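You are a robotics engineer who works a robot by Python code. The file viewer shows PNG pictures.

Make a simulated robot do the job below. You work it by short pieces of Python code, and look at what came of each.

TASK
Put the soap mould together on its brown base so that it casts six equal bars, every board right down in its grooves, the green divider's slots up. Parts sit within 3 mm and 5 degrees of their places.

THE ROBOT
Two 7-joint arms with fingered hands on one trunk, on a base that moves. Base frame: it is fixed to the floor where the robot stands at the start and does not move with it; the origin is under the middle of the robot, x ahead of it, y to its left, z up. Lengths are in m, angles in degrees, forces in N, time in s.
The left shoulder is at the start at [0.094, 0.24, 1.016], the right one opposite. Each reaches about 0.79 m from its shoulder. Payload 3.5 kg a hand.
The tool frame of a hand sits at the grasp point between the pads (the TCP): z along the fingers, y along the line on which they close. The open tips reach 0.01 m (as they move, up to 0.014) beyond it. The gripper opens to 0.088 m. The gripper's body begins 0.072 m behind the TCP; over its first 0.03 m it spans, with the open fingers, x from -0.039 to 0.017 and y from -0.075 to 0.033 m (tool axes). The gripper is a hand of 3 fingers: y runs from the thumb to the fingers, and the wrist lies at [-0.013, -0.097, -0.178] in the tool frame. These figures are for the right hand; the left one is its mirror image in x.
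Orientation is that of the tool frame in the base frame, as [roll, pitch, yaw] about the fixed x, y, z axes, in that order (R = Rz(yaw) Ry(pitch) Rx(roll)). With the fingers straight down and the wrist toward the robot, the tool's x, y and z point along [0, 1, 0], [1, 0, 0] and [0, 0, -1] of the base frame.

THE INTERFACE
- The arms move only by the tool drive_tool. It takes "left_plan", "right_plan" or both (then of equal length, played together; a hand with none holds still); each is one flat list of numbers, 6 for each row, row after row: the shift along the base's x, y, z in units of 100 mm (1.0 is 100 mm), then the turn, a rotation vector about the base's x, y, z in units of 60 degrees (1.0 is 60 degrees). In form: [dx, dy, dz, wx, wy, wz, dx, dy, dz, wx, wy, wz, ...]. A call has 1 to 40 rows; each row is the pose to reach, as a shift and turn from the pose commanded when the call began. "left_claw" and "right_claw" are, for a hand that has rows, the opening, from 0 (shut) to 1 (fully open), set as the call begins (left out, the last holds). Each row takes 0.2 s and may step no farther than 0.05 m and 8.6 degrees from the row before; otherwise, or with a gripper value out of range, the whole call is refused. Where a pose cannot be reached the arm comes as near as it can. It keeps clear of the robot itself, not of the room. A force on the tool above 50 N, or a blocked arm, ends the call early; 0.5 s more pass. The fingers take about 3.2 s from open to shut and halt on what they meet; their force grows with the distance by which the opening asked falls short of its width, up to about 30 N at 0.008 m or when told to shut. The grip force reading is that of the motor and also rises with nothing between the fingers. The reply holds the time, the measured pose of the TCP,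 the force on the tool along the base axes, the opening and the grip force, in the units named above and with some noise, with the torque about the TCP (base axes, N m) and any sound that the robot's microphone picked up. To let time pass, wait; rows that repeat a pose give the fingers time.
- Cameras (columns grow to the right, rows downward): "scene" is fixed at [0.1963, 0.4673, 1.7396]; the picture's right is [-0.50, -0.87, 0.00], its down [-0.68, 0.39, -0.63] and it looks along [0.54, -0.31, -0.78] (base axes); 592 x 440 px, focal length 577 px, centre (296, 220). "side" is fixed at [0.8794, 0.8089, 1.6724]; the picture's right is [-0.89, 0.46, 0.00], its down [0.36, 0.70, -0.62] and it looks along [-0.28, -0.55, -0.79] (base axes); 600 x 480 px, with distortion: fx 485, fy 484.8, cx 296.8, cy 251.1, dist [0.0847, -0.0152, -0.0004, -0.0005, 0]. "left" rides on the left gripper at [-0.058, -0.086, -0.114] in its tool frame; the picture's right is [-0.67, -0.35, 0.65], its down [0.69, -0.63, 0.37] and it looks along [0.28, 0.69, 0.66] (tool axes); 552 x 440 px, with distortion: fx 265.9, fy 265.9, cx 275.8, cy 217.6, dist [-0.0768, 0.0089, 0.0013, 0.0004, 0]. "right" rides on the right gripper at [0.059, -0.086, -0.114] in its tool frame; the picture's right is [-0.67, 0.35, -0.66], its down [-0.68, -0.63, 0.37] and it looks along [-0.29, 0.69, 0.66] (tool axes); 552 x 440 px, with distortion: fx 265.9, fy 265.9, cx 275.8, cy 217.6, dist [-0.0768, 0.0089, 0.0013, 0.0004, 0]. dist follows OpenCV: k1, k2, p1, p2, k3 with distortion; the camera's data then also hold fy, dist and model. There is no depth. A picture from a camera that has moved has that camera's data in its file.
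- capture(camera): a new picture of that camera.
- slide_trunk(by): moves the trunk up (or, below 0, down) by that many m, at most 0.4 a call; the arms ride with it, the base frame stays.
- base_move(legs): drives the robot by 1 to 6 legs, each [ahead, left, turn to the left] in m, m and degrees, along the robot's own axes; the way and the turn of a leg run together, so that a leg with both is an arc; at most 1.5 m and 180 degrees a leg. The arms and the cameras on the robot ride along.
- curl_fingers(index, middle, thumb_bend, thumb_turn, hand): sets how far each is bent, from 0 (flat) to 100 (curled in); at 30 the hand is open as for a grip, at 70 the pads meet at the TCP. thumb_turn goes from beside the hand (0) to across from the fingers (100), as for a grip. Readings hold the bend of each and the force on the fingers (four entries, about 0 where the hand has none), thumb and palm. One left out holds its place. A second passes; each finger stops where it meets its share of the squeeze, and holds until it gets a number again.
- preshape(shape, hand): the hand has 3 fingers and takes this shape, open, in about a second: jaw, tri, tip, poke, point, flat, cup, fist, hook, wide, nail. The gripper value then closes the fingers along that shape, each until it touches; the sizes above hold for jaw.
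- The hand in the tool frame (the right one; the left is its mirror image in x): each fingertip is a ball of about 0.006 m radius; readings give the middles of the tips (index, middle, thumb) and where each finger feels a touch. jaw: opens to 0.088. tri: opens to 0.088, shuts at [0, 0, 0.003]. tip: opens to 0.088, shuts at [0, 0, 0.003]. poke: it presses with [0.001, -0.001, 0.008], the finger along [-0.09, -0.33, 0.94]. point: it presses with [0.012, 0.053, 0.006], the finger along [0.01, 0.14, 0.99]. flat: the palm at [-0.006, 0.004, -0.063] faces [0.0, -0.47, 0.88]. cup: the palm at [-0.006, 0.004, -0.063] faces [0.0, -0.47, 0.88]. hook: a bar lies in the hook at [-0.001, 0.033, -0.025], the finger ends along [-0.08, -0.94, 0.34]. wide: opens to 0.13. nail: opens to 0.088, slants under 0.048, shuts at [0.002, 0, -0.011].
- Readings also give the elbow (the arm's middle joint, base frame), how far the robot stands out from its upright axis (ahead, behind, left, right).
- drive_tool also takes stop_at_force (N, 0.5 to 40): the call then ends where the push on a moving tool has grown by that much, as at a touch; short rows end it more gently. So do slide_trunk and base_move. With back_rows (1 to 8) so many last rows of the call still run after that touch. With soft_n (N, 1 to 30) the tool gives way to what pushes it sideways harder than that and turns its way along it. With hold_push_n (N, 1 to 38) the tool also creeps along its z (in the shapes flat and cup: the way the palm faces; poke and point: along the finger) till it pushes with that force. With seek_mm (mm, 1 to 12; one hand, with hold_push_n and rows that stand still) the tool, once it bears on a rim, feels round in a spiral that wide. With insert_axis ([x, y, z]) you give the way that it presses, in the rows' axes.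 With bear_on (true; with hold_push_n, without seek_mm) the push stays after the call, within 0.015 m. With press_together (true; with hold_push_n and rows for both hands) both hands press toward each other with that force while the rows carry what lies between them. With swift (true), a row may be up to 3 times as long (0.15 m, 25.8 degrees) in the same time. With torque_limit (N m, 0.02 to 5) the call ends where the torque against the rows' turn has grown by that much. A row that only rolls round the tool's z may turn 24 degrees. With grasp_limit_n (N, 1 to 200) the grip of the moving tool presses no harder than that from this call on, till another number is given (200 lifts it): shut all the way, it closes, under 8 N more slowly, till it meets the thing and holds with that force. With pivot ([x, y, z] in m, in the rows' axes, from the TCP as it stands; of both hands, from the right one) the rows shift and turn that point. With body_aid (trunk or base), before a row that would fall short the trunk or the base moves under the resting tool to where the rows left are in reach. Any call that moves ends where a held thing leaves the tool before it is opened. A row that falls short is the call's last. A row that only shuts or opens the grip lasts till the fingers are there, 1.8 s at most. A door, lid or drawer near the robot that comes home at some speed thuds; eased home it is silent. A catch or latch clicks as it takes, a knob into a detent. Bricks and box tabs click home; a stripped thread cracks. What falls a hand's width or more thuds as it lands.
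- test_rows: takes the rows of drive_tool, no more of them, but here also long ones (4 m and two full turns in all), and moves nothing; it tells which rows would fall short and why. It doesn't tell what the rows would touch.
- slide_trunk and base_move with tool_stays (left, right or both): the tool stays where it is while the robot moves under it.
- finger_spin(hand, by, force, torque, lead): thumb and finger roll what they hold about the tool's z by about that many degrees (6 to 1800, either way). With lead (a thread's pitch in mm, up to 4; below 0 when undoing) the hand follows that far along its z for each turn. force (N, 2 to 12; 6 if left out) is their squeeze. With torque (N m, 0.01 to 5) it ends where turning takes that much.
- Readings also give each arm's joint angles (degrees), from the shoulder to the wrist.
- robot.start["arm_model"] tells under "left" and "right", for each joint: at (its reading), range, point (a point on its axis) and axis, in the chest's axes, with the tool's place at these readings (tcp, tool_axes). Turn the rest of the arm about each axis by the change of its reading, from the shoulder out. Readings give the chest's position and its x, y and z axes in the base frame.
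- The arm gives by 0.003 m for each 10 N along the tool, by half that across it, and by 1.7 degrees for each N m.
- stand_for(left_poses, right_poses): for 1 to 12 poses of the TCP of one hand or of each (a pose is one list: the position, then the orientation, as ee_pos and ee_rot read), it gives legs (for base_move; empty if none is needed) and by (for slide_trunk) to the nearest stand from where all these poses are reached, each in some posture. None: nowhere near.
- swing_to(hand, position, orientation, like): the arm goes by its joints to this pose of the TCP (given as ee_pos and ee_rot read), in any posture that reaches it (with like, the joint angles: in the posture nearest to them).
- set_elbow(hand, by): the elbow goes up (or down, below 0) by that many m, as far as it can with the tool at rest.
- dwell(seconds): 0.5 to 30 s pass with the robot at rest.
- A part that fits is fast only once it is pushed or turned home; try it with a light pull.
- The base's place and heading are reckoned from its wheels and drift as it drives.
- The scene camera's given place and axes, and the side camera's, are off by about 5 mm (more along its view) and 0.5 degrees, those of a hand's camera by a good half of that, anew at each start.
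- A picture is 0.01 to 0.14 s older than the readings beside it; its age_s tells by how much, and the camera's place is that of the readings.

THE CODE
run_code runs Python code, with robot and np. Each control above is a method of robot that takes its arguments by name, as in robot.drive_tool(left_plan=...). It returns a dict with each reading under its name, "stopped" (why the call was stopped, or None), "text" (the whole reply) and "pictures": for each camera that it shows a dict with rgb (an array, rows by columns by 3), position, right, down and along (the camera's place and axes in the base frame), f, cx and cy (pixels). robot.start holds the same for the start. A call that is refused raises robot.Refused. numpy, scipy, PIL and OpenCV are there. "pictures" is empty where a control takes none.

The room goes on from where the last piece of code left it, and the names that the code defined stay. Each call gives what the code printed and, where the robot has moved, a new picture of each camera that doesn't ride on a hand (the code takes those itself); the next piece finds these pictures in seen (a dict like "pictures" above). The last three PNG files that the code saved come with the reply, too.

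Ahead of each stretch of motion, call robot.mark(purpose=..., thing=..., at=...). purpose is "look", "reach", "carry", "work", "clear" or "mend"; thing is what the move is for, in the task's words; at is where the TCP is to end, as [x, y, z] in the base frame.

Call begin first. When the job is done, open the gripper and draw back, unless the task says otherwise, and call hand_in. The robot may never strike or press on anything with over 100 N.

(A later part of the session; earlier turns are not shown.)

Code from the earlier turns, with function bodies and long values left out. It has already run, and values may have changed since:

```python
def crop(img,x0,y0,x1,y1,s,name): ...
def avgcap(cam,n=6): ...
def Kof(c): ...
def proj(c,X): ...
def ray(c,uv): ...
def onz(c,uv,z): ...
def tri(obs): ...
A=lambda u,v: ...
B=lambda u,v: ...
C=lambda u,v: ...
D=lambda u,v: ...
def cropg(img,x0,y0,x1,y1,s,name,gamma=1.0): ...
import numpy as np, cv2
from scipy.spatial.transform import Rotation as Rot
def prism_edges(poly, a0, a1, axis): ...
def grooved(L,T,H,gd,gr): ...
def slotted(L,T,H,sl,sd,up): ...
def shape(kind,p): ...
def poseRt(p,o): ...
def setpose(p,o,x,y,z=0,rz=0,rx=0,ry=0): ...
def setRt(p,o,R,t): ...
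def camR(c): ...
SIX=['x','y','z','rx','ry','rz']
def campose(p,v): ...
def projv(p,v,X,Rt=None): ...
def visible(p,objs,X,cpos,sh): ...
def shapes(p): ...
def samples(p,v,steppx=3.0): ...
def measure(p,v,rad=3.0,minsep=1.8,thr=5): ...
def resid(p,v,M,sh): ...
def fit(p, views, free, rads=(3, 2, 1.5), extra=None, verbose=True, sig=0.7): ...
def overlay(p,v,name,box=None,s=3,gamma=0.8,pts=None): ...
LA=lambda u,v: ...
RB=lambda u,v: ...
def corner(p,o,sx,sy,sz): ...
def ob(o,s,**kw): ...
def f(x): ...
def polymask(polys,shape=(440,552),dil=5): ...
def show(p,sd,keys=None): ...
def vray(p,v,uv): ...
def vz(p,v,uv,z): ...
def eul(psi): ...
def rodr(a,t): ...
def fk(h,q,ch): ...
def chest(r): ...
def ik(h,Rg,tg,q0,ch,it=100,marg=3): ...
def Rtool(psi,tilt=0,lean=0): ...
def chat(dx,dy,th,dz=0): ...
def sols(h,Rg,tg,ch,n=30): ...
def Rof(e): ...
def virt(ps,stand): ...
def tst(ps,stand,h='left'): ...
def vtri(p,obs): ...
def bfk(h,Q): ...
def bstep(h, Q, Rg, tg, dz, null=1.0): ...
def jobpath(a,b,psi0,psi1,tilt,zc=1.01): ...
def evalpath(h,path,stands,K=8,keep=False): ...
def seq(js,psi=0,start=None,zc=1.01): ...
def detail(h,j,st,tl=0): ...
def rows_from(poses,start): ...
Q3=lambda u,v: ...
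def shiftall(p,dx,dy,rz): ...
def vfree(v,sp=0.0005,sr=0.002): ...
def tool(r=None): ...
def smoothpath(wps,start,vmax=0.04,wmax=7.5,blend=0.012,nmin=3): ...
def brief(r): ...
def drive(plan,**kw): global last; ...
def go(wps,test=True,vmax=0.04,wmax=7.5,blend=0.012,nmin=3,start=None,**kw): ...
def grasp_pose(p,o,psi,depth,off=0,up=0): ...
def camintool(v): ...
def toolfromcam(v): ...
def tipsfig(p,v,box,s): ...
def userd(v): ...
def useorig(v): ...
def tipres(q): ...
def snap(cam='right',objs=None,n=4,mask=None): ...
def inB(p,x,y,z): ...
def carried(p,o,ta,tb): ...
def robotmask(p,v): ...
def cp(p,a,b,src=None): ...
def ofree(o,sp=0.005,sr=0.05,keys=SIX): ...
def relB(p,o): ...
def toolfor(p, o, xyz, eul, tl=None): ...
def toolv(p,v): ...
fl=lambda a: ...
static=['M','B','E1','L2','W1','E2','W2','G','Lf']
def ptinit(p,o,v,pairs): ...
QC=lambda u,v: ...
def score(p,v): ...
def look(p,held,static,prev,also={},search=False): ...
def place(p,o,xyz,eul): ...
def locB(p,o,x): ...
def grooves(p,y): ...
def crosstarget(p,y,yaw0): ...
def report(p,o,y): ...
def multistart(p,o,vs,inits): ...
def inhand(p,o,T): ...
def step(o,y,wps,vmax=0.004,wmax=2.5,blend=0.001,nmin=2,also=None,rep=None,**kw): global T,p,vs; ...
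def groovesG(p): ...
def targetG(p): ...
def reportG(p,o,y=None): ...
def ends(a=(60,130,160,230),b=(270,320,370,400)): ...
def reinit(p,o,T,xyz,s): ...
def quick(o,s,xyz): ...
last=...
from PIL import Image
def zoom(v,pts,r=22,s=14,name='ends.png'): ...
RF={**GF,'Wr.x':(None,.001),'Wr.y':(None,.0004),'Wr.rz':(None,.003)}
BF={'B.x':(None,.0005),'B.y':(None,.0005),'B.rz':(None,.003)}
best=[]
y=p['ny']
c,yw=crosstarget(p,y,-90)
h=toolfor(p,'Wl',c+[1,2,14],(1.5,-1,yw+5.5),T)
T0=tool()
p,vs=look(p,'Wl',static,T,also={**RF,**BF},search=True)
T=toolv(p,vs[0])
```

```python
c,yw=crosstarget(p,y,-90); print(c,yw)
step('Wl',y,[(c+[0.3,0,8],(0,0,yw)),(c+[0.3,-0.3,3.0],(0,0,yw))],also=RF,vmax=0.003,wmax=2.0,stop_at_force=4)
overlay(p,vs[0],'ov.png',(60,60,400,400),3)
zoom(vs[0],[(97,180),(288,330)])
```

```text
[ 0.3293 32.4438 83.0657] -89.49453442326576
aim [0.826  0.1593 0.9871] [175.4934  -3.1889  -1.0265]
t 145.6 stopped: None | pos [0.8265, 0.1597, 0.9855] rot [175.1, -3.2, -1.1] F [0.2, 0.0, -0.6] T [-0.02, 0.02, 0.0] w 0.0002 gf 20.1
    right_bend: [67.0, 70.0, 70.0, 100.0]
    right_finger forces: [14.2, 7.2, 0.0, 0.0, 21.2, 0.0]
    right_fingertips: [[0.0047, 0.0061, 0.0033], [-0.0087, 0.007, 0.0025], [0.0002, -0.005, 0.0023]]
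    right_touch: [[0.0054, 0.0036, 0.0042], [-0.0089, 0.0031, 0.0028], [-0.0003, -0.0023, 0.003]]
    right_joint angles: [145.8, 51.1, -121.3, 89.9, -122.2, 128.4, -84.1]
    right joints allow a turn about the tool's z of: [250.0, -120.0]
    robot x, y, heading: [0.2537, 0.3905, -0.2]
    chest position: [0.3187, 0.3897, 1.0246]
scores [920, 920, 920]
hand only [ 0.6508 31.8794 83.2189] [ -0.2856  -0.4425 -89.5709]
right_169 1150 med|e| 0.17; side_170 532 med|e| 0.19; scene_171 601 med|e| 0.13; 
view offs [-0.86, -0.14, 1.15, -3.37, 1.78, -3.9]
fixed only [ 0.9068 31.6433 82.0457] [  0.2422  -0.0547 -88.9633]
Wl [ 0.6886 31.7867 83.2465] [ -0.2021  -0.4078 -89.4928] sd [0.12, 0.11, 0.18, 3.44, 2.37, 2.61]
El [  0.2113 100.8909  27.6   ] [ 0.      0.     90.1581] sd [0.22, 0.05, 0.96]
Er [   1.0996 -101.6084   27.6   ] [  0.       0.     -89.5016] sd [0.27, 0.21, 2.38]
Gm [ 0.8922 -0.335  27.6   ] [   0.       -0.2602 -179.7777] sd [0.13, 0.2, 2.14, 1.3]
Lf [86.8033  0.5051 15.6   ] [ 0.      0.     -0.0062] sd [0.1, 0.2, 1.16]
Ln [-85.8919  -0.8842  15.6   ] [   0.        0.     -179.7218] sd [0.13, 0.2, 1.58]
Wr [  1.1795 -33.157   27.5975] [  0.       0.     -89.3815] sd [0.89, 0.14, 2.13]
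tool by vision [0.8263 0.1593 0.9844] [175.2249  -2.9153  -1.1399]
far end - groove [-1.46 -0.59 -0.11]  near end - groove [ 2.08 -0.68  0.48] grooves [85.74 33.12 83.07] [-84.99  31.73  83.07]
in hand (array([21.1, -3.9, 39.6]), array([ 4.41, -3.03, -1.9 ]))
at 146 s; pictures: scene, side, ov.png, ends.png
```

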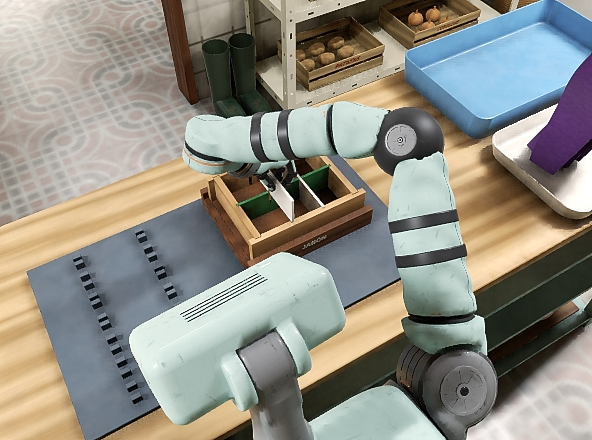

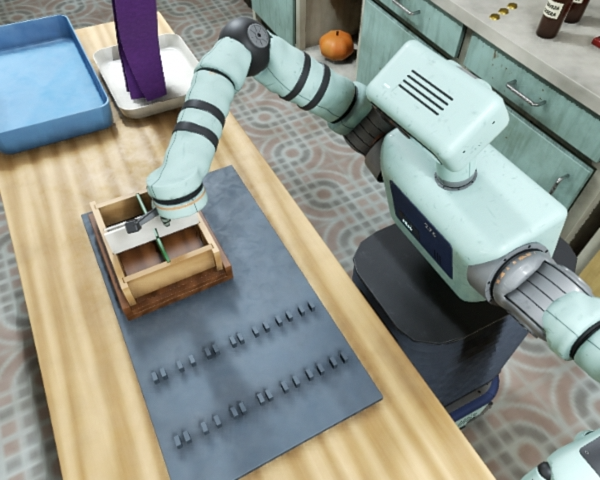

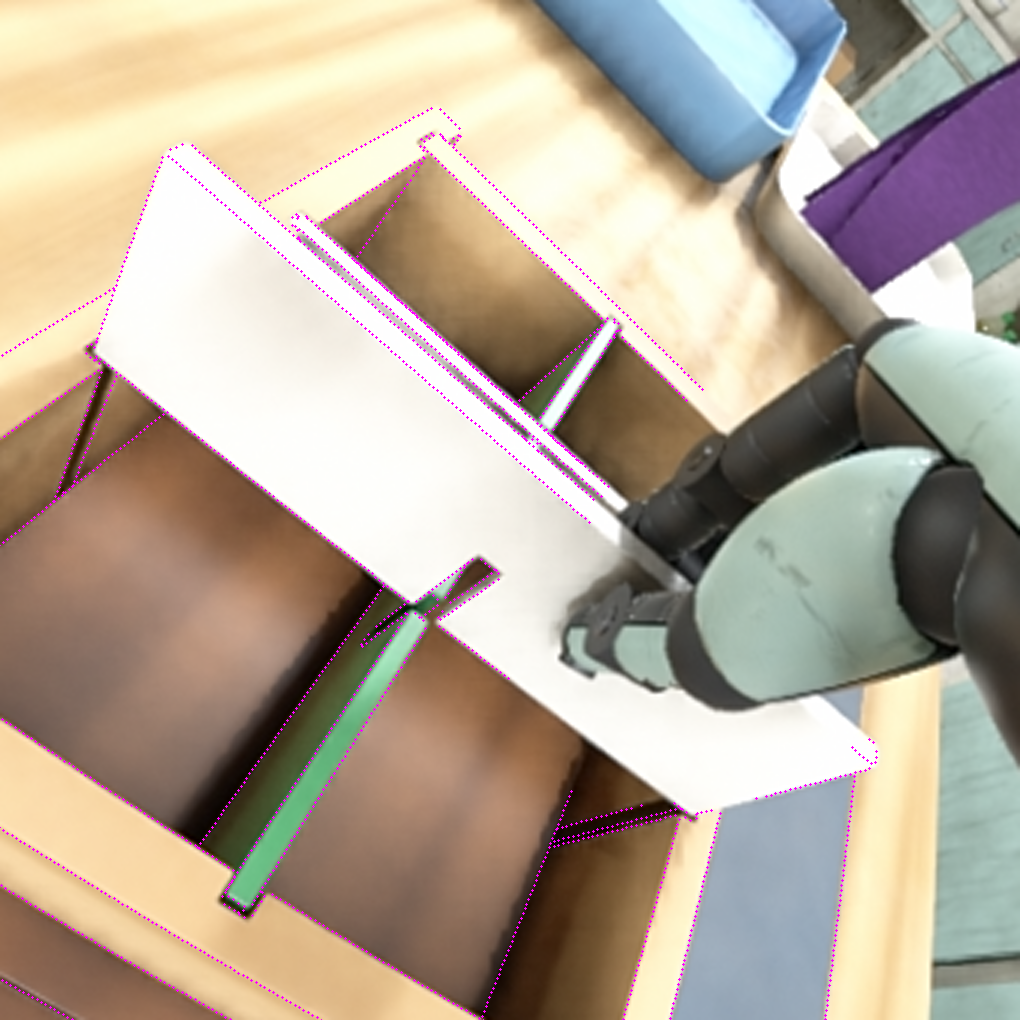

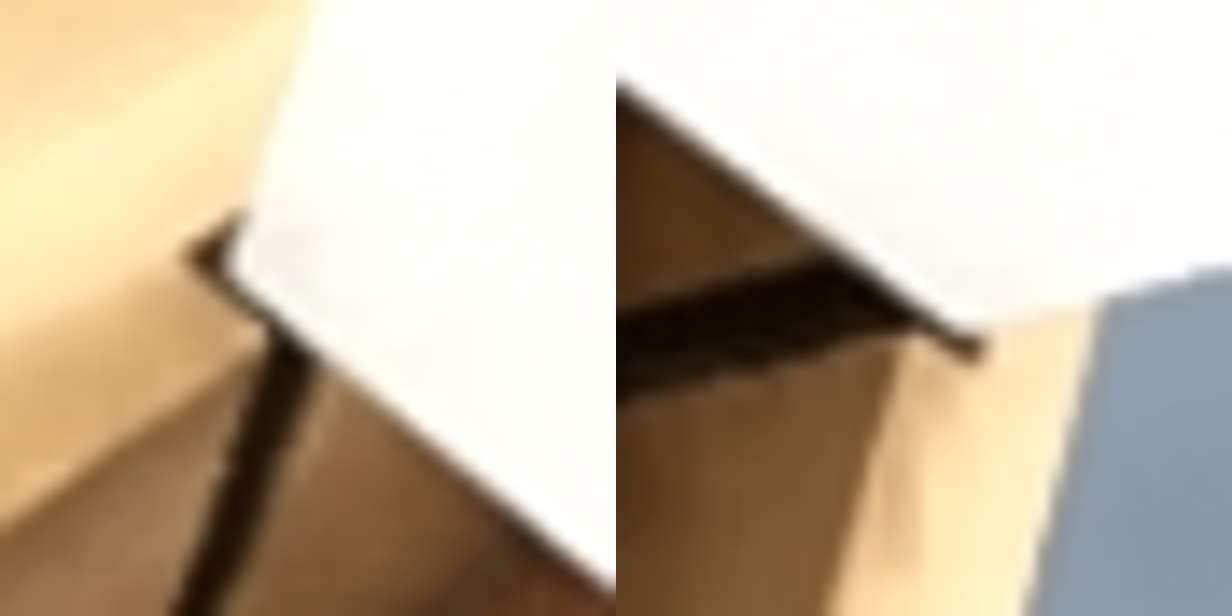

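```python
c,yw=crosstarget(p,y,-90); print(c,yw)
step('Wl',y,[(c+[0.35,-0.25,-1.0],(0,-0.2,yw),1.5),(c+[0.35,-0.2,-5.5],(0,-0.2,yw))],also=RF,vmax=0.0015,wmax=0.5,stop_at_force=3.5)
zoom(vs[0],[(97,180),(288,330)])
```

```text
[ 0.3783 32.4233 83.0657] -89.53535205491251
aim [0.8262 0.1596 0.9786] [175.4391  -3.1109  -1.1926]
t 147.0 stopped: None | pos [0.8256, 0.1599, 0.9787] rot [175.5, -3.4, -0.9] F [0.4, -0.4, -0.3] T [0.0, -0.01, -0.03] w 0.0002 gf 20.4
    right_bend: [67.0, 70.0, 70.0, 100.0]
    right_finger forces: [14.2, 6.9, 0.1, 0.0, 21.1, 0.0]
    right_fingertips: [[0.0047, 0.0061, 0.0033], [-0.0087, 0.007, 0.0025], [0.0002, -0.005, 0.0023]]
    right_touch: [[0.0047, 0.0026, 0.0035], [-0.0098, 0.003, 0.0028], [-0.0008, -0.0027, 0.0019]]
    right_joint angles: [145.0, 51.5, -120.8, 90.5, -122.2, 127.7, -82.8]
    right joints allow a turn about the tool's z of: [250.0, -120.0]
    robot x, y, heading: [0.2537, 0.3905, -0.2]
    chest position: [0.3187, 0.3897, 1.0246]
scores [930, 930, 930]
hand only [ 0.727  32.7373 78.1088] [ -0.3604  -0.279  -89.8791]
right_172 1182 med|e| 0.18; side_173 532 med|e| 0.18; scene_174 593 med|e| 0.13; 
view offs [-0.96, -1.3, -0.57, -5.49, 4.3, -2.25]
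fixed only [ 1.0126 32.6149 76.9386] [  0.3046   0.0946 -89.2146]
Wl [ 0.7807 32.713  78.0374] [ -0.2955  -0.2624 -89.7945] sd [0.13, 0.11, 0.18, 3.67, 2.44, 2.8]
El [  0.2684 100.8812  27.6   ] [ 0.      0.     90.1691] sd [0.23, 0.05, 0.94]
Er [   1.1337 -101.5816   27.6   ] [  0.       0.     -89.4548] sd [0.27, 0.21, 2.39]
Gm [ 0.9101 -0.2822 27.6   ] [   0.       -0.3281 -179.7779] sd [0.13, 0.21, 2.18, 1.3]
Lf [86.8397  0.5066 15.6   ] [0.    0.    0.003] sd [0.1, 0.2, 1.13]
Ln [-85.8506  -0.8776  15.6   ] [   0.        0.     -179.7021] sd [0.13, 0.23, 1.58]
Wr [  1.1078 -33.2073  27.5975] [  0.       0.     -89.3329] sd [0.88, 0.14, 2.13]
tool by vision [0.8262 0.1602 0.9792] [175.5906  -3.0625  -1.1378]
far end - groove [-1.4  -0.11 -5.46]  near end - groove [ 2.14  0.68 -4.6 ] grooves [85.77 33.12 83.07] [-84.96  31.74  83.07]
in hand (array([21.2, -3.6, 39.7]), array([ 4.18, -3.3 , -1.6 ]))
at 147 s; pictures: scene, side, ends.png
```

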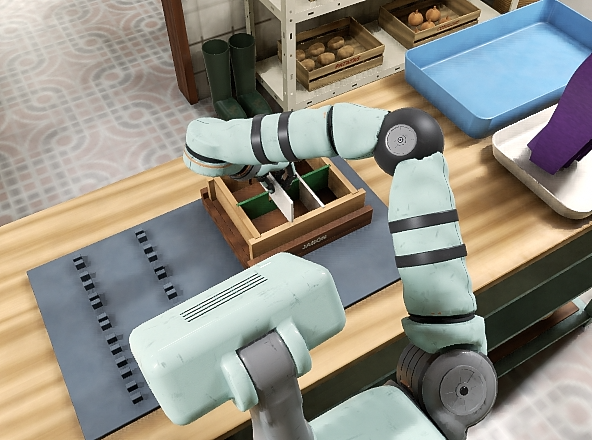

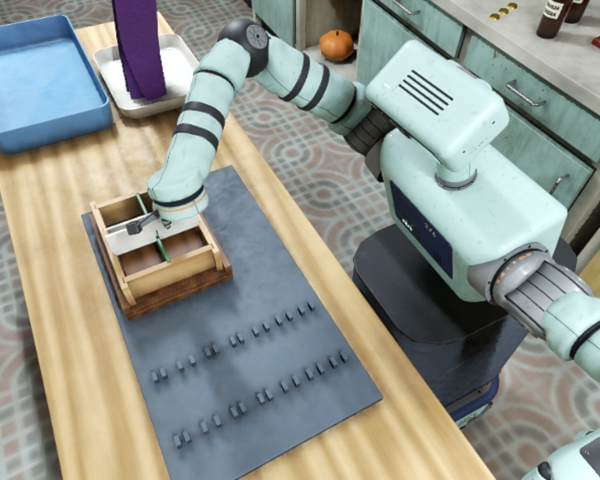

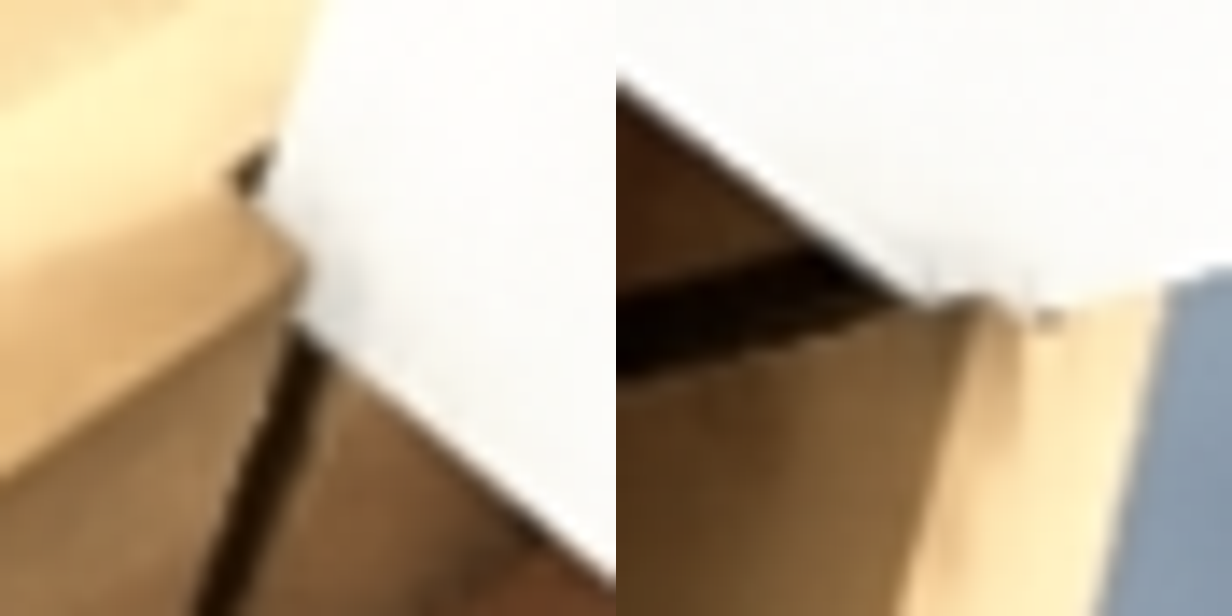

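```python
step('Wl',y,[([0.8,32.3,59],(0,-0.1,-89.65)),([0.8,32.3,50],(0,-0.1,-89.65),2)],also=RF,vmax=0.005,wmax=0.5,stop_at_force=3)
overlay(p,vs[0],'ov.png',(60,60,400,400),3)
```

```text
aim [0.826  0.1596 0.951 ] [175.7607  -3.3537  -1.0019]
t 149.3 stopped: None | pos [0.8235, 0.1607, 0.9509] rot [175.6, -4.0, -1.0] F [-0.2, -0.5, 0.1] T [-0.01, -0.01, 0.0] w 0.0002 gf 20.0
    right_bend: [67.0, 70.0, 70.0, 100.0]
    right_finger forces: [14.3, 6.9, 0.0, 0.1, 21.2, 0.1]
    right_fingertips: [[0.0047, 0.0061, 0.0033], [-0.0087, 0.007, 0.0025], [0.0002, -0.005, 0.0023]]
    right_touch: [[0.0055, 0.0024, 0.0031], [-0.009, 0.0031, 0.0029], [-0.0002, -0.0012, 0.0026]]
    right_joint angles: [141.5, 52.0, -119.3, 93.1, -123.0, 125.1, -77.4]
    right joints allow a turn about the tool's z of: [230.0, -120.0]
    robot x, y, heading: [0.2537, 0.3905, -0.2]
    chest position: [0.3187, 0.3897, 1.0246]
scores [861, 861, 861]
hand only [ 0.9528 32.3566 50.8432] [  0.7816  -0.1294 -89.7557]
right_175 1150 med|e| 0.19; side_176 515 med|e| 0.17; scene_177 511 med|e| 0.16; 
view offs [-1.65, -3.0, -0.02, -4.17, 3.22, -3.08]
fixed only [ 0.9288 32.6184 50.8568] [  1.5467  -0.0137 -88.8878]
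Wl [ 0.8913 32.4017 50.9747] [  0.9785  -0.2106 -89.5446] sd [0.17, 0.13, 0.26, 6.63, 3.88, 5.55]
El [  0.3236 100.9223  27.6   ] [ 0.      0.     90.1721] sd [0.21, 0.05, 0.92]
Er [   1.1172 -101.3676   27.6   ] [  0.       0.     -89.3761] sd [0.27, 0.23, 2.53]
Gm [ 0.9371 -0.2789 27.6   ] [   0.       -0.2783 -179.7602] sd [0.16, 0.16, 2.53, 1.18]
Lf [86.8569  0.6395 15.6   ] [0.     0.     0.0374] sd [0.11, 0.19, 1.06]
Ln [-86.0045  -0.7916  15.6   ] [   0.        0.     -179.6669] sd [0.13, 0.22, 1.61]
Wr [  1.1439 -33.4173  27.5975] [  0.       0.     -89.4349] sd [0.5, 0.16, 2.25]
tool by vision [0.8258 0.1597 0.9514] [175.692   -3.6868  -1.1312]
far end - groove [ -1.3   -0.18 -30.66]  near end - groove [  2.44  -0.09 -33.52] grooves [85.77 33.25 83.07] [-85.13  31.82  83.07]
in hand (array([21.3, -3.8, 39.2]), array([ 4.17, -2.64, -1.81]))
at 149 s; pictures: scene, side, ov.png
```

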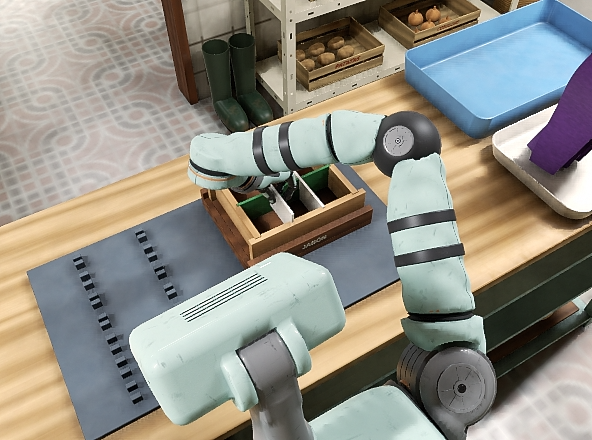

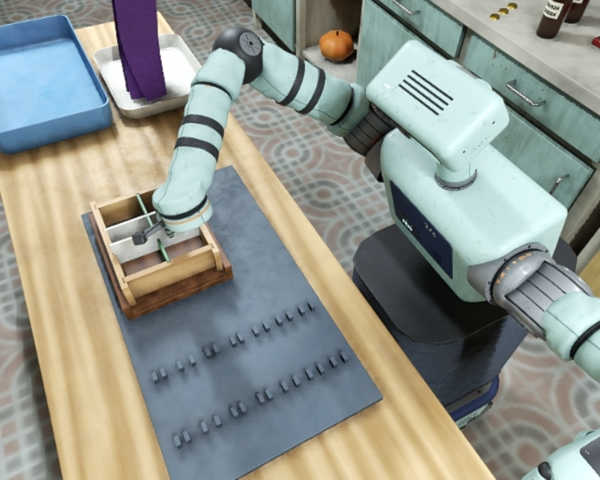

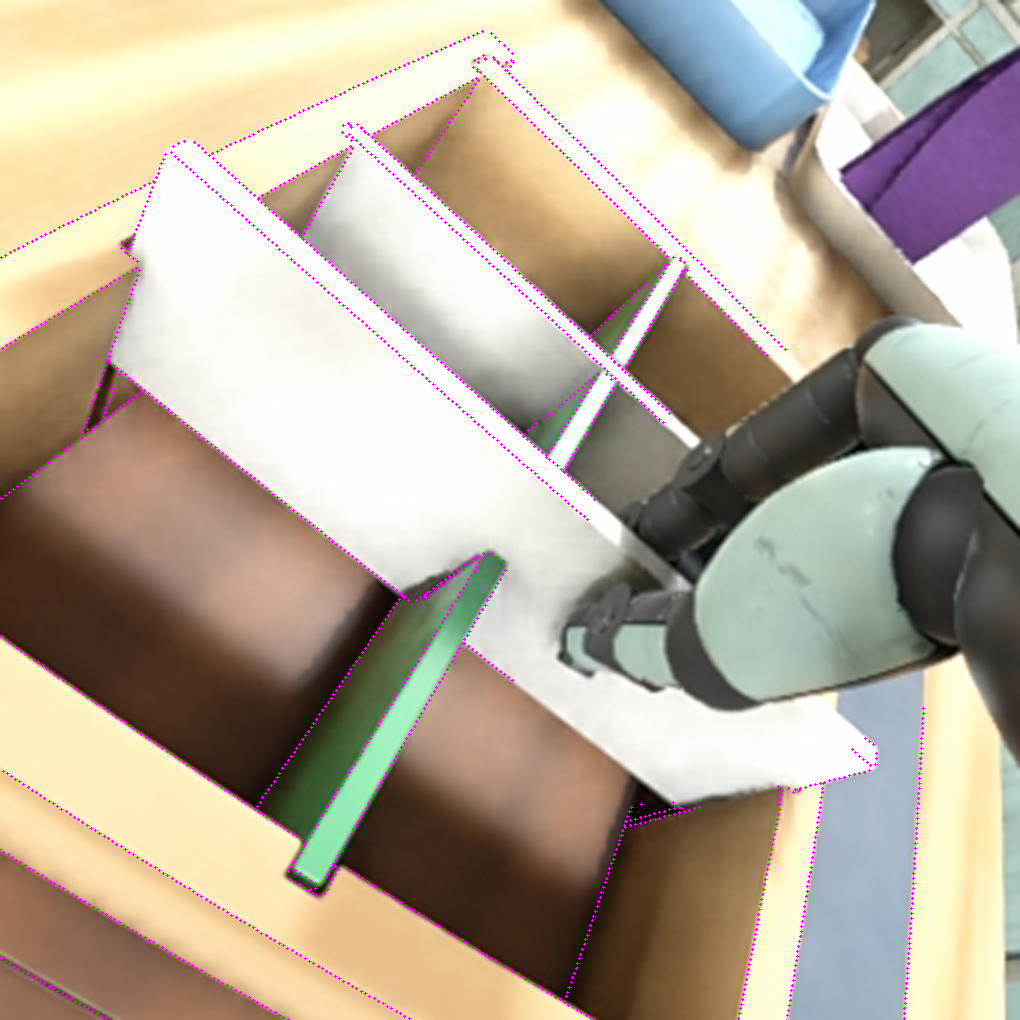

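```python
step('Wl',y,[([0.4,32.4,33],(0.5,-0.15,-89.55)),([0.4,32.4,26.5],(0.5,-0.15,-89.55),2.5)],also=RF,vmax=0.005,wmax=0.5,stop_at_force=4.5)
overlay(p,vs[0],'ov.png',(60,60,400,400),3)
zoom(vs[0],[(122,112),(252,225),(346,310)],r=22,s=10)
```

```text
aim [0.8256 0.1596 0.9271] [175.7385  -3.2067  -1.141 ]
t 151.7 stopped: stopped in row 9 (right hand): the force on the tool changed by as much as was asked; the commanded pose now lies on the row's line, as far along as the tool got | pos [0.8245, 0.1611, 0.9296] rot [175.7, -3.5, -1.0] F [0.0, -1.5, 1.9] T [-0.02, 0.0, -0.01] w 0.0002 gf 20.0
    right_bend: [67.0, 70.0, 70.0, 100.0]
    right_finger forces: [14.4, 7.4, 0.0, 0.0, 21.2, 0.0]
    right_fingertips: [[0.0047, 0.0061, 0.0033], [-0.0087, 0.007, 0.0025], [0.0002, -0.005, 0.0023]]
    right_touch: [[0.0051, 0.0029, 0.004], [-0.0095, 0.0027, 0.003], [-0.0006, -0.0023, 0.0027]]
    right_joint angles: [138.6, 51.6, -118.6, 93.7, -123.1, 123.3, -74.7]
    right joints allow a turn about the tool's z of: [230.0, -120.0]
    robot x, y, heading: [0.2537, 0.3905, -0.2]
    chest position: [0.3184, 0.3898, 1.0245]
    stopped in row 9 (right hand): the force on the tool changed by as much as was asked; the commanded pose now lies on the row's line, as far along as the tool got
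scores [882, 882, 882]
hand only [-1.4121 35.0331 31.9465] [ -0.2645  -1.8052 -89.6579]
right_178 1290 med|e| 0.20; side_179 518 med|e| 0.17; scene_180 454 med|e| 0.17; 
view offs [-1.16, -1.82, 0.5, -5.12, 2.3, -3.94]
fixed only [ 0.3928 33.4196 28.696 ] [  0.5162  -0.2092 -88.8728]
Wl [ 0.3673 33.8897 30.3374] [  0.2991  -1.2444 -89.2144] sd [0.33, 0.34, 0.58, 7.01, 5.28, 6.38]
El [ -0.0224 100.9008  27.6   ] [ 0.      0.     90.1654] sd [0.56, 0.04, 0.92]
Er [   1.1207 -101.6472   27.6   ] [  0.       0.     -89.2519] sd [0.6, 0.25, 2.59]
Gm [-0.0558 -0.1193 27.6   ] [   0.       -0.1218 -179.7994] sd [0.19, 0.14, 2.84, 1.19]
Lf [86.7366  1.0395 15.6   ] [0.     0.     0.0102] sd [0.14, 0.27, 1.06]
Ln [-86.2436  -0.6563  15.6   ] [   0.        0.     -179.5723] sd [0.14, 0.28, 1.7]
Wr [  1.1946 -33.4258  27.5975] [  0.       0.     -89.4492] sd [0.42, 0.15, 2.12]
tool by vision [0.8255 0.1604 0.9294] [175.8762  -3.1652  -1.116 ]
far end - groove [ -1.71   1.4  -52.29]  near end - groove [  2.2    0.77 -53.16] grooves [85.67 33.65 83.07] [-85.42  31.96  83.07]
in hand (array([21.5, -4.3, 37.6]), array([ 2.94, -2.77, -2.16]))
at 152 s; pictures: scene, side, ov.png, ends.png
```

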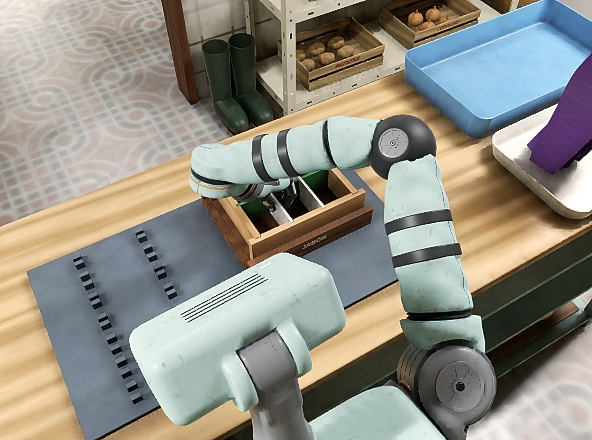

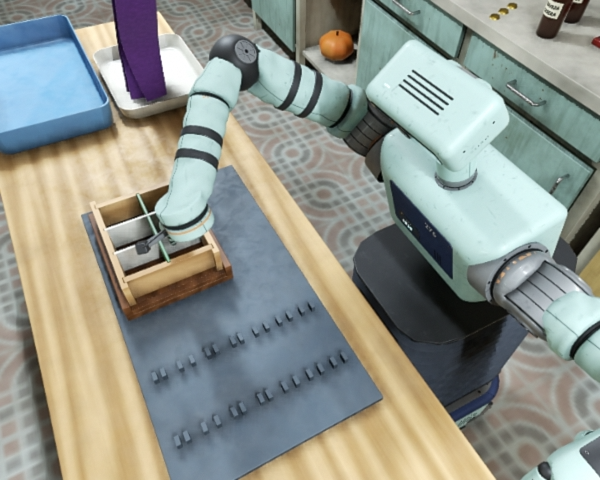

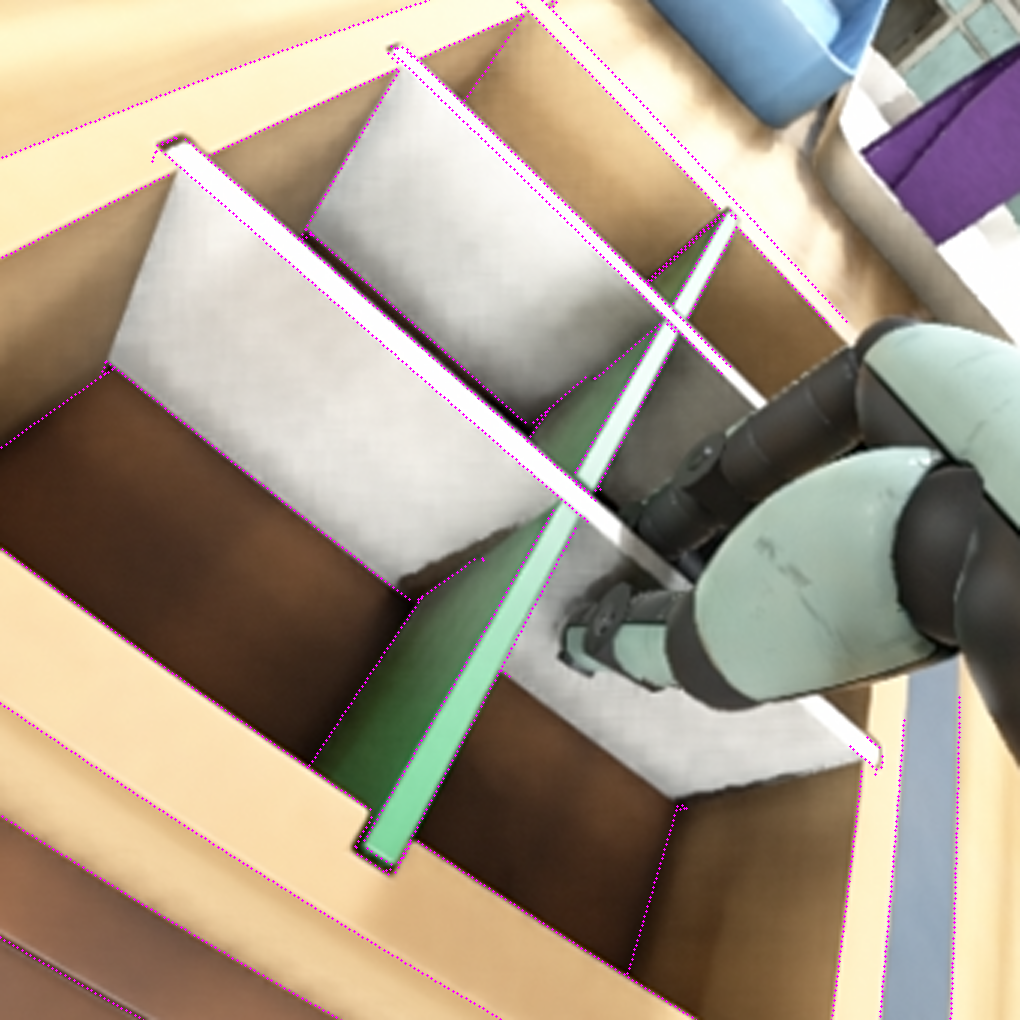

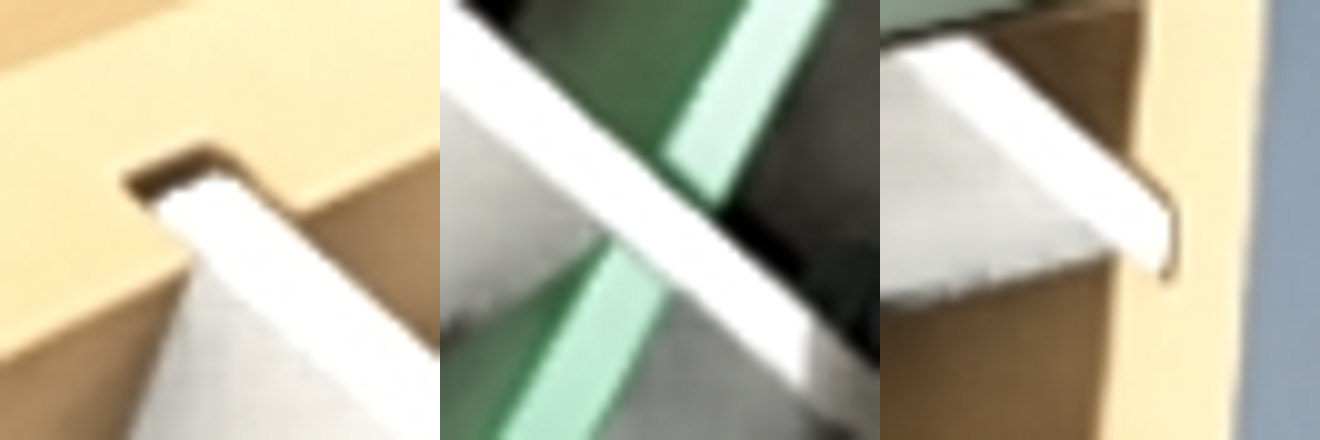

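```python
robot.mark(purpose='clear',thing='soap mould',at=[0.72,0.12,1.10])
drive([0]*6,right_claw=0.38)
static.append('Wl'); place(p,'Wl',[-0.3,32.9,27.6],(0,0,-89.5))
AF={**RF,'Wl.x':(None,.001),'Wl.y':(None,.0004),'Wl.rz':(None,.003)}
ZF={o+'.z':(None,.003) for o in ('Lf','Ln','El','Er','Gm','Wr','Wl')}
q,vs=look(p,None,static,T,also={**AF,**ZF})
T=toolv(q,vs[0]); v_rel=vs[0]
Image.fromarray(vs[0]['pic']['rgb']).resize((1104,880),Image.BICUBIC).save('hand.png')
```

```text
t 153.2 stopped: None | pos [0.8247, 0.1612, 0.9292] rot [175.7, -3.5, -1.0] F [-0.5, 0.1, -0.8] T [-0.01, 0.01, 0.01] w 0.034 gf 0.0
    right_mean force: [0.01, -0.62, 0.55]
    right_bend: [55.0, 55.0, 55.0, 100.0]
    right_finger forces: [0.1, 0.0, 0.0, 0.0, 0.1, 0.1]
    right_fingertips: [[0.0049, 0.0233, 0.0028], [-0.0104, 0.0227, 0.0032], [0.0, -0.0239, 0.0011]]
    right_joint angles: [138.6, 51.6, -118.6, 93.7, -123.2, 123.3, -74.6]
    right joints allow a turn about the tool's z of: [230.0, -120.0]
    robot x, y, heading: [0.2537, 0.3905, -0.2]
    chest position: [0.3187, 0.3899, 1.0245]
scores [914, 914, 914]
right_181 1212 med|e| 0.15; side_182 482 med|e| 0.18; scene_183 453 med|e| 0.14; 
view offs [-0.58, -1.67, 0.66, -5.62, 0.12, -4.08]
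El [ -0.3015 100.4159  26.3725] [ 0.     0.    90.213] sd [0.21, 0.11, 0.9, 0.27]
Er [   1.1184 -101.4849   27.5143] [  0.       0.     -89.1925] sd [0.6, 0.48, 2.58, 0.37]
Gm [-0.1769 -0.4169 26.024 ] [   0.        0.5075 -179.6959] sd [0.33, 0.27, 6.29, 1.15, 0.68]
Lf [86.6378  0.4391 15.176 ] [0.     0.     0.0167] sd [0.16, 0.28, 1.18, 0.32]
Ln [-86.1309  -0.2833  16.2746] [   0.        0.     -179.6837] sd [0.14, 0.22, 1.79, 0.16]
Wl [-0.5209 32.8139 28.1125] [  0.       0.     -89.6614] sd [0.25, 0.2, 1.6, 0.31]
Wr [  0.8938 -32.9121  27.9703] [  0.       0.     -89.4748] sd [0.36, 0.26, 2.07, 0.28]
tool by vision [0.8254 0.1605 0.9289] [175.9817  -3.2255  -1.0795]
at 153 s; pictures: scene, side, hand.png
```

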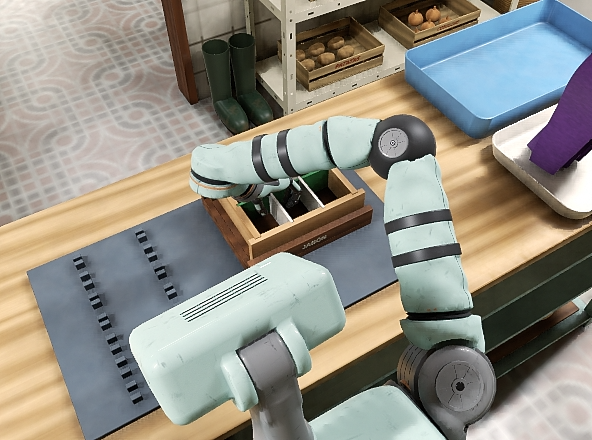

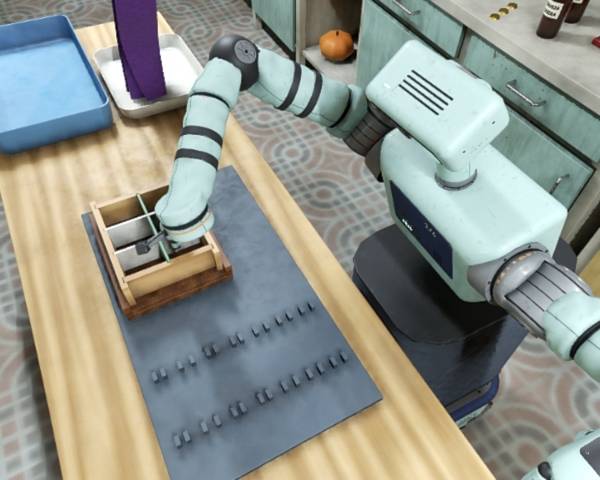

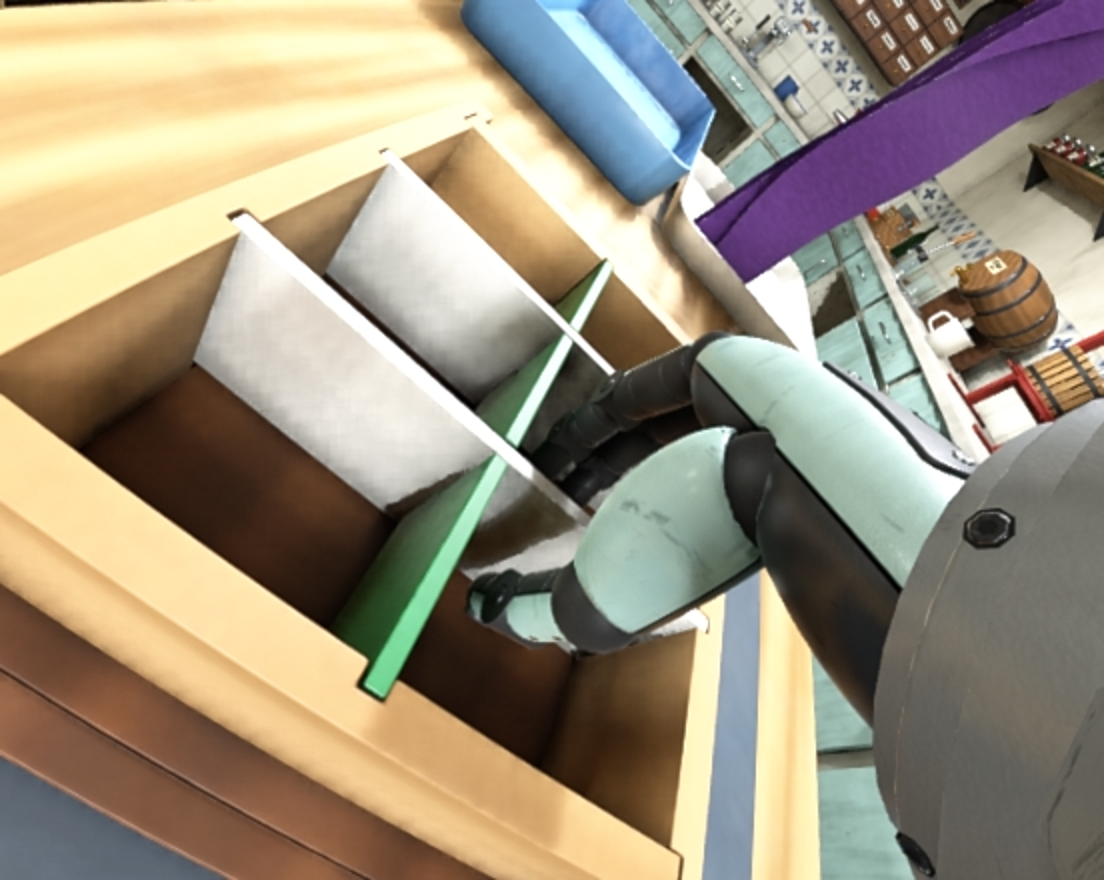

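```python
T0=tool()
go([(T0[0],T0[1]+[0,0,0.075],1.5),(Rtool(-10),np.array([0.70,0.10,1.10]))],start=T0)
print(last.get('right_elbow'))
q,vs=look(p,None,static,T0,also={**AF,**ZF,**BF})
Image.fromarray(vs[0]['pic']['rgb']).resize((1104,880),Image.BICUBIC).save('hand.png')
Image.fromarray(vs[1]['pic']['rgb']).crop((70,155,250,335)).resize((900,900),Image.BICUBIC).save('side.png')
Image.fromarray(vs[2]['pic']['rgb']).crop((190,120,390,290)).resize((1000,850),Image.BICUBIC).save('scene.png')
```

```text
t 157.5 stopped: None | pos [0.6979, 0.0993, 1.0992] rot [-179.8, 0.1, 80.3] F [0.1, -0.1, 0.3] T [-0.02, -0.02, 0.02] w 0.0344 gf 0.1
    right_bend: [55.0, 55.0, 54.0, 100.0]
    right_finger forces: [0.1, 0.0, 0.0, 0.0, 0.0, 0.0]
    right_fingertips: [[0.0049, 0.0233, 0.0028], [-0.0104, 0.0227, 0.0032], [0.0, -0.0239, 0.0011]]
    right_joint angles: [152.2, 101.2, -91.3, 123.0, -119.1, 113.1, -156.1]
    right joints allow a turn about the tool's z of: [90.0, -20.0]
    robot x, y, heading: [0.2537, 0.3905, -0.2]
    chest position: [0.3175, 0.3896, 1.0252]
[0.4396, -0.1098, 1.1687]
scores [754, 754, 754]
right_184 966 med|e| 0.14; side_185 670 med|e| 0.16; scene_186 821 med|e| 0.10; 
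view offs [0.64, -1.31, 0.74, 0.54, -1.76, 4.32]
B 0.84888 0.1275 0.0032 sd [0.08, 0.14, 0.83]
El [  0.0189 100.994   27.9239] [ 0.      0.     90.2192] sd [0.54, 0.12, 1.53, 0.26]
Er [   0.9039 -101.3604   27.2942] [  0.      0.    -89.482] sd [0.6, 0.42, 2.45, 0.58]
Gm [ 0.1237  0.2654 27.6739] [   0.       -0.0238 -179.9089] sd [0.35, 0.43, 5.45, 1.7, 0.35]
Lf [86.4491  0.7014 16.0115] [0.     0.     0.0113] sd [0.19, 0.19, 1.66, 0.27]
Ln [-85.8482  -0.3272  15.6416] [   0.        0.     -179.8485] sd [0.15, 0.23, 1.15, 0.29]
Wl [-0.1847 32.5512 27.2454] [  0.       0.     -89.7012] sd [0.92, 0.18, 1.97, 0.39]
Wr [  1.1721 -33.2061  27.1032] [  0.       0.     -89.5883] sd [0.97, 0.26, 2.12, 0.51]
tool by vision [0.6995 0.0996 1.0994] [-179.8221   -0.1457   80.1921]
at 158 s; pictures: scene, side, hand.png, side.png, scene.png
```

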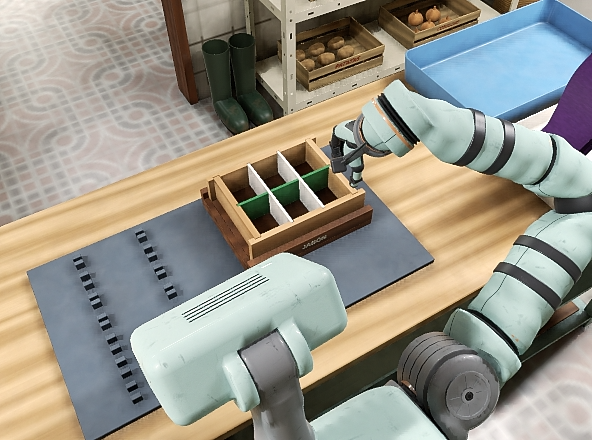

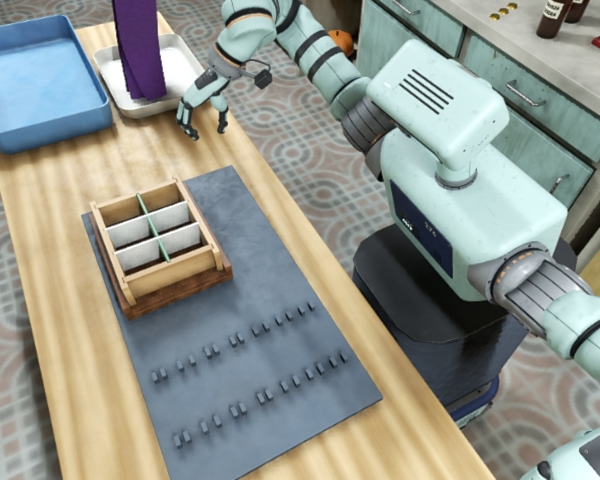

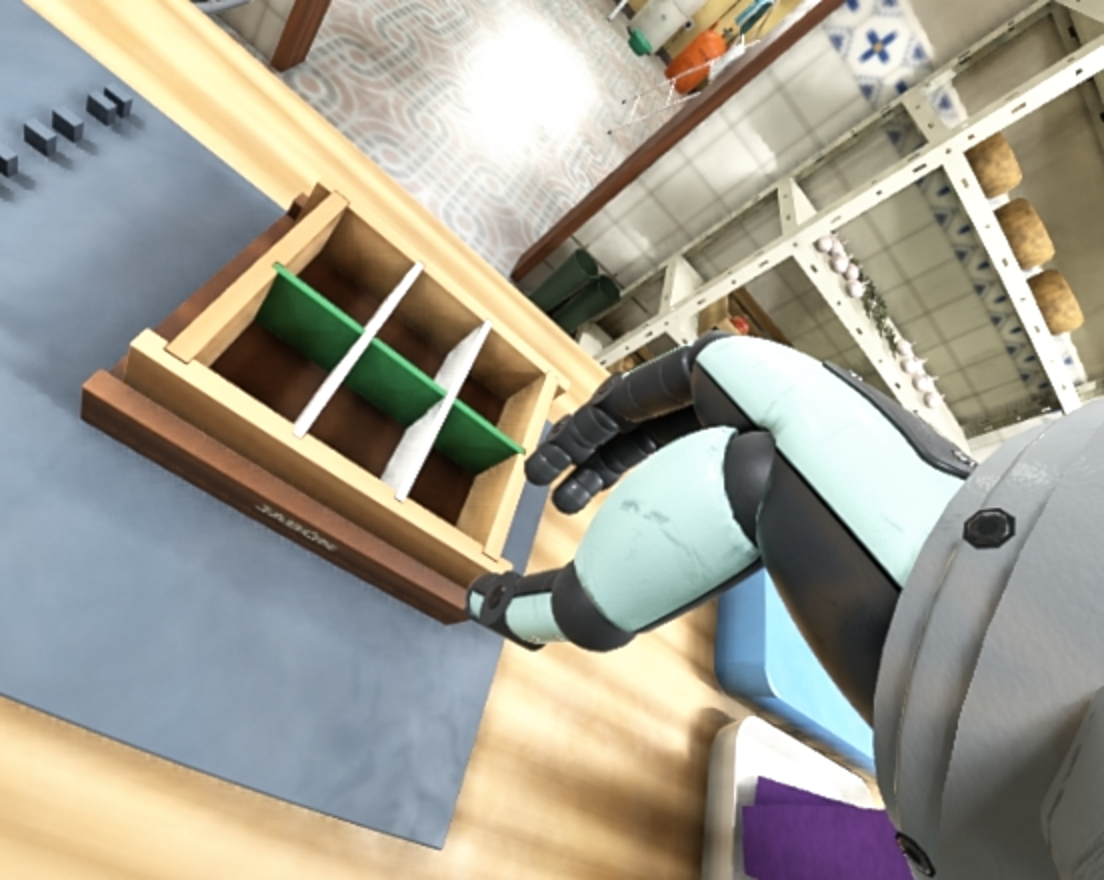

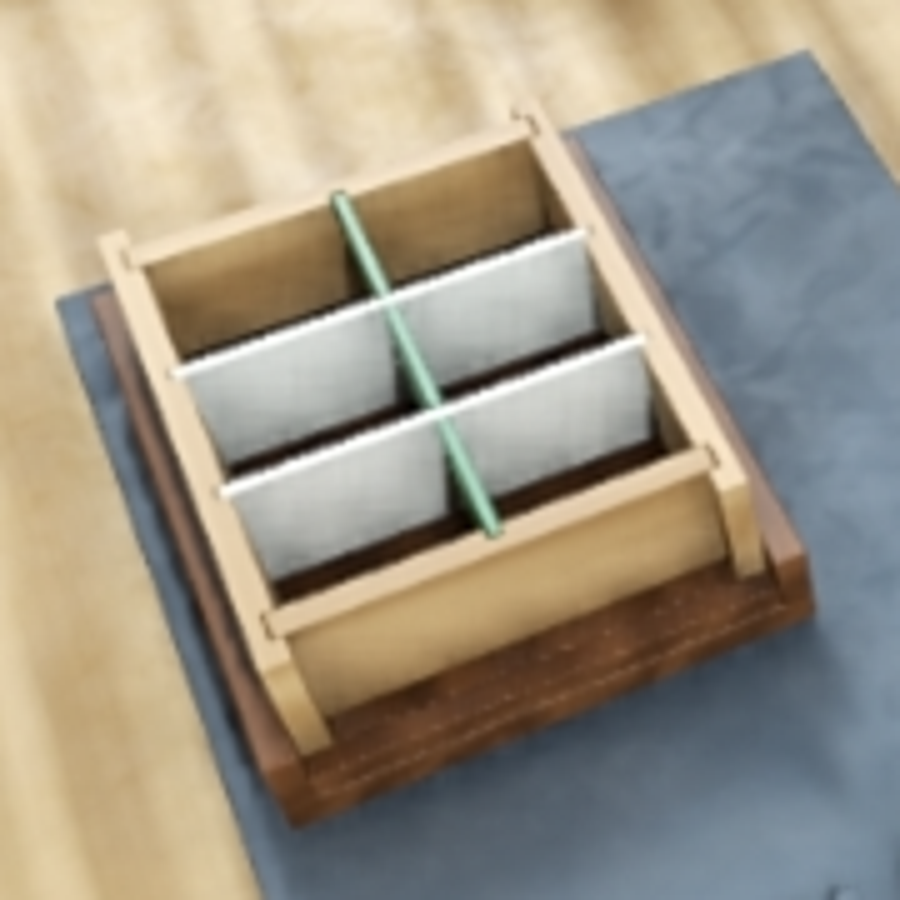

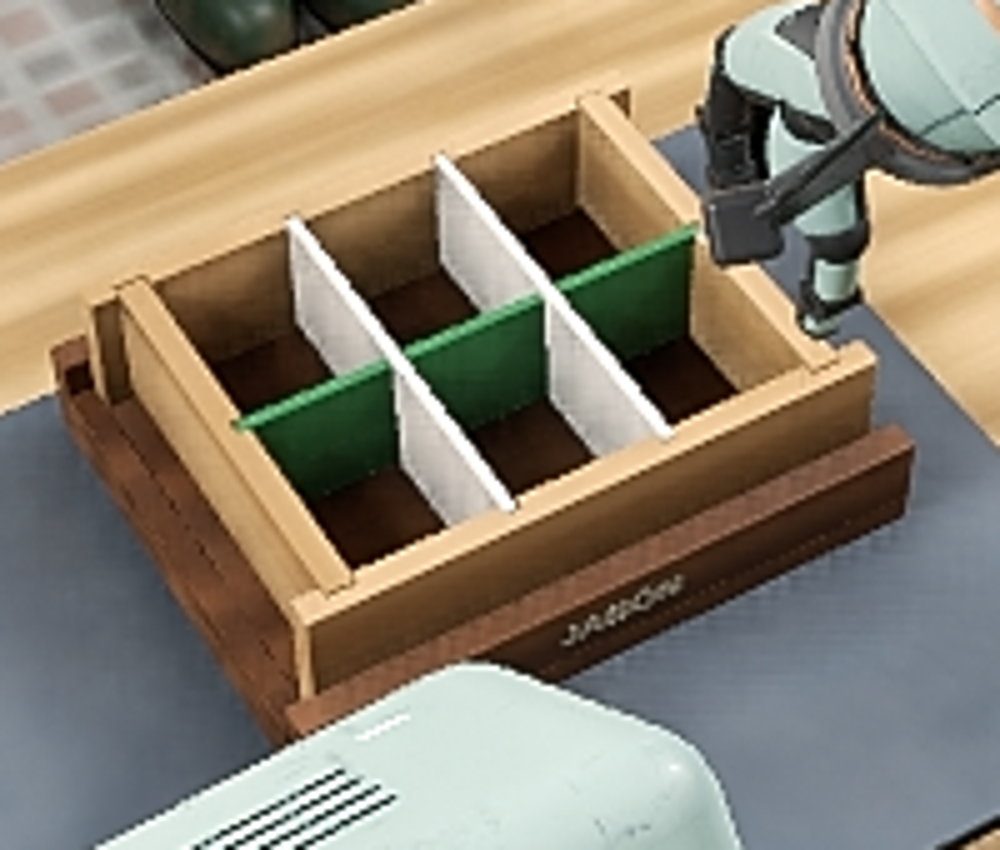

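Request:
hand_in()

```text
Handed in.
```

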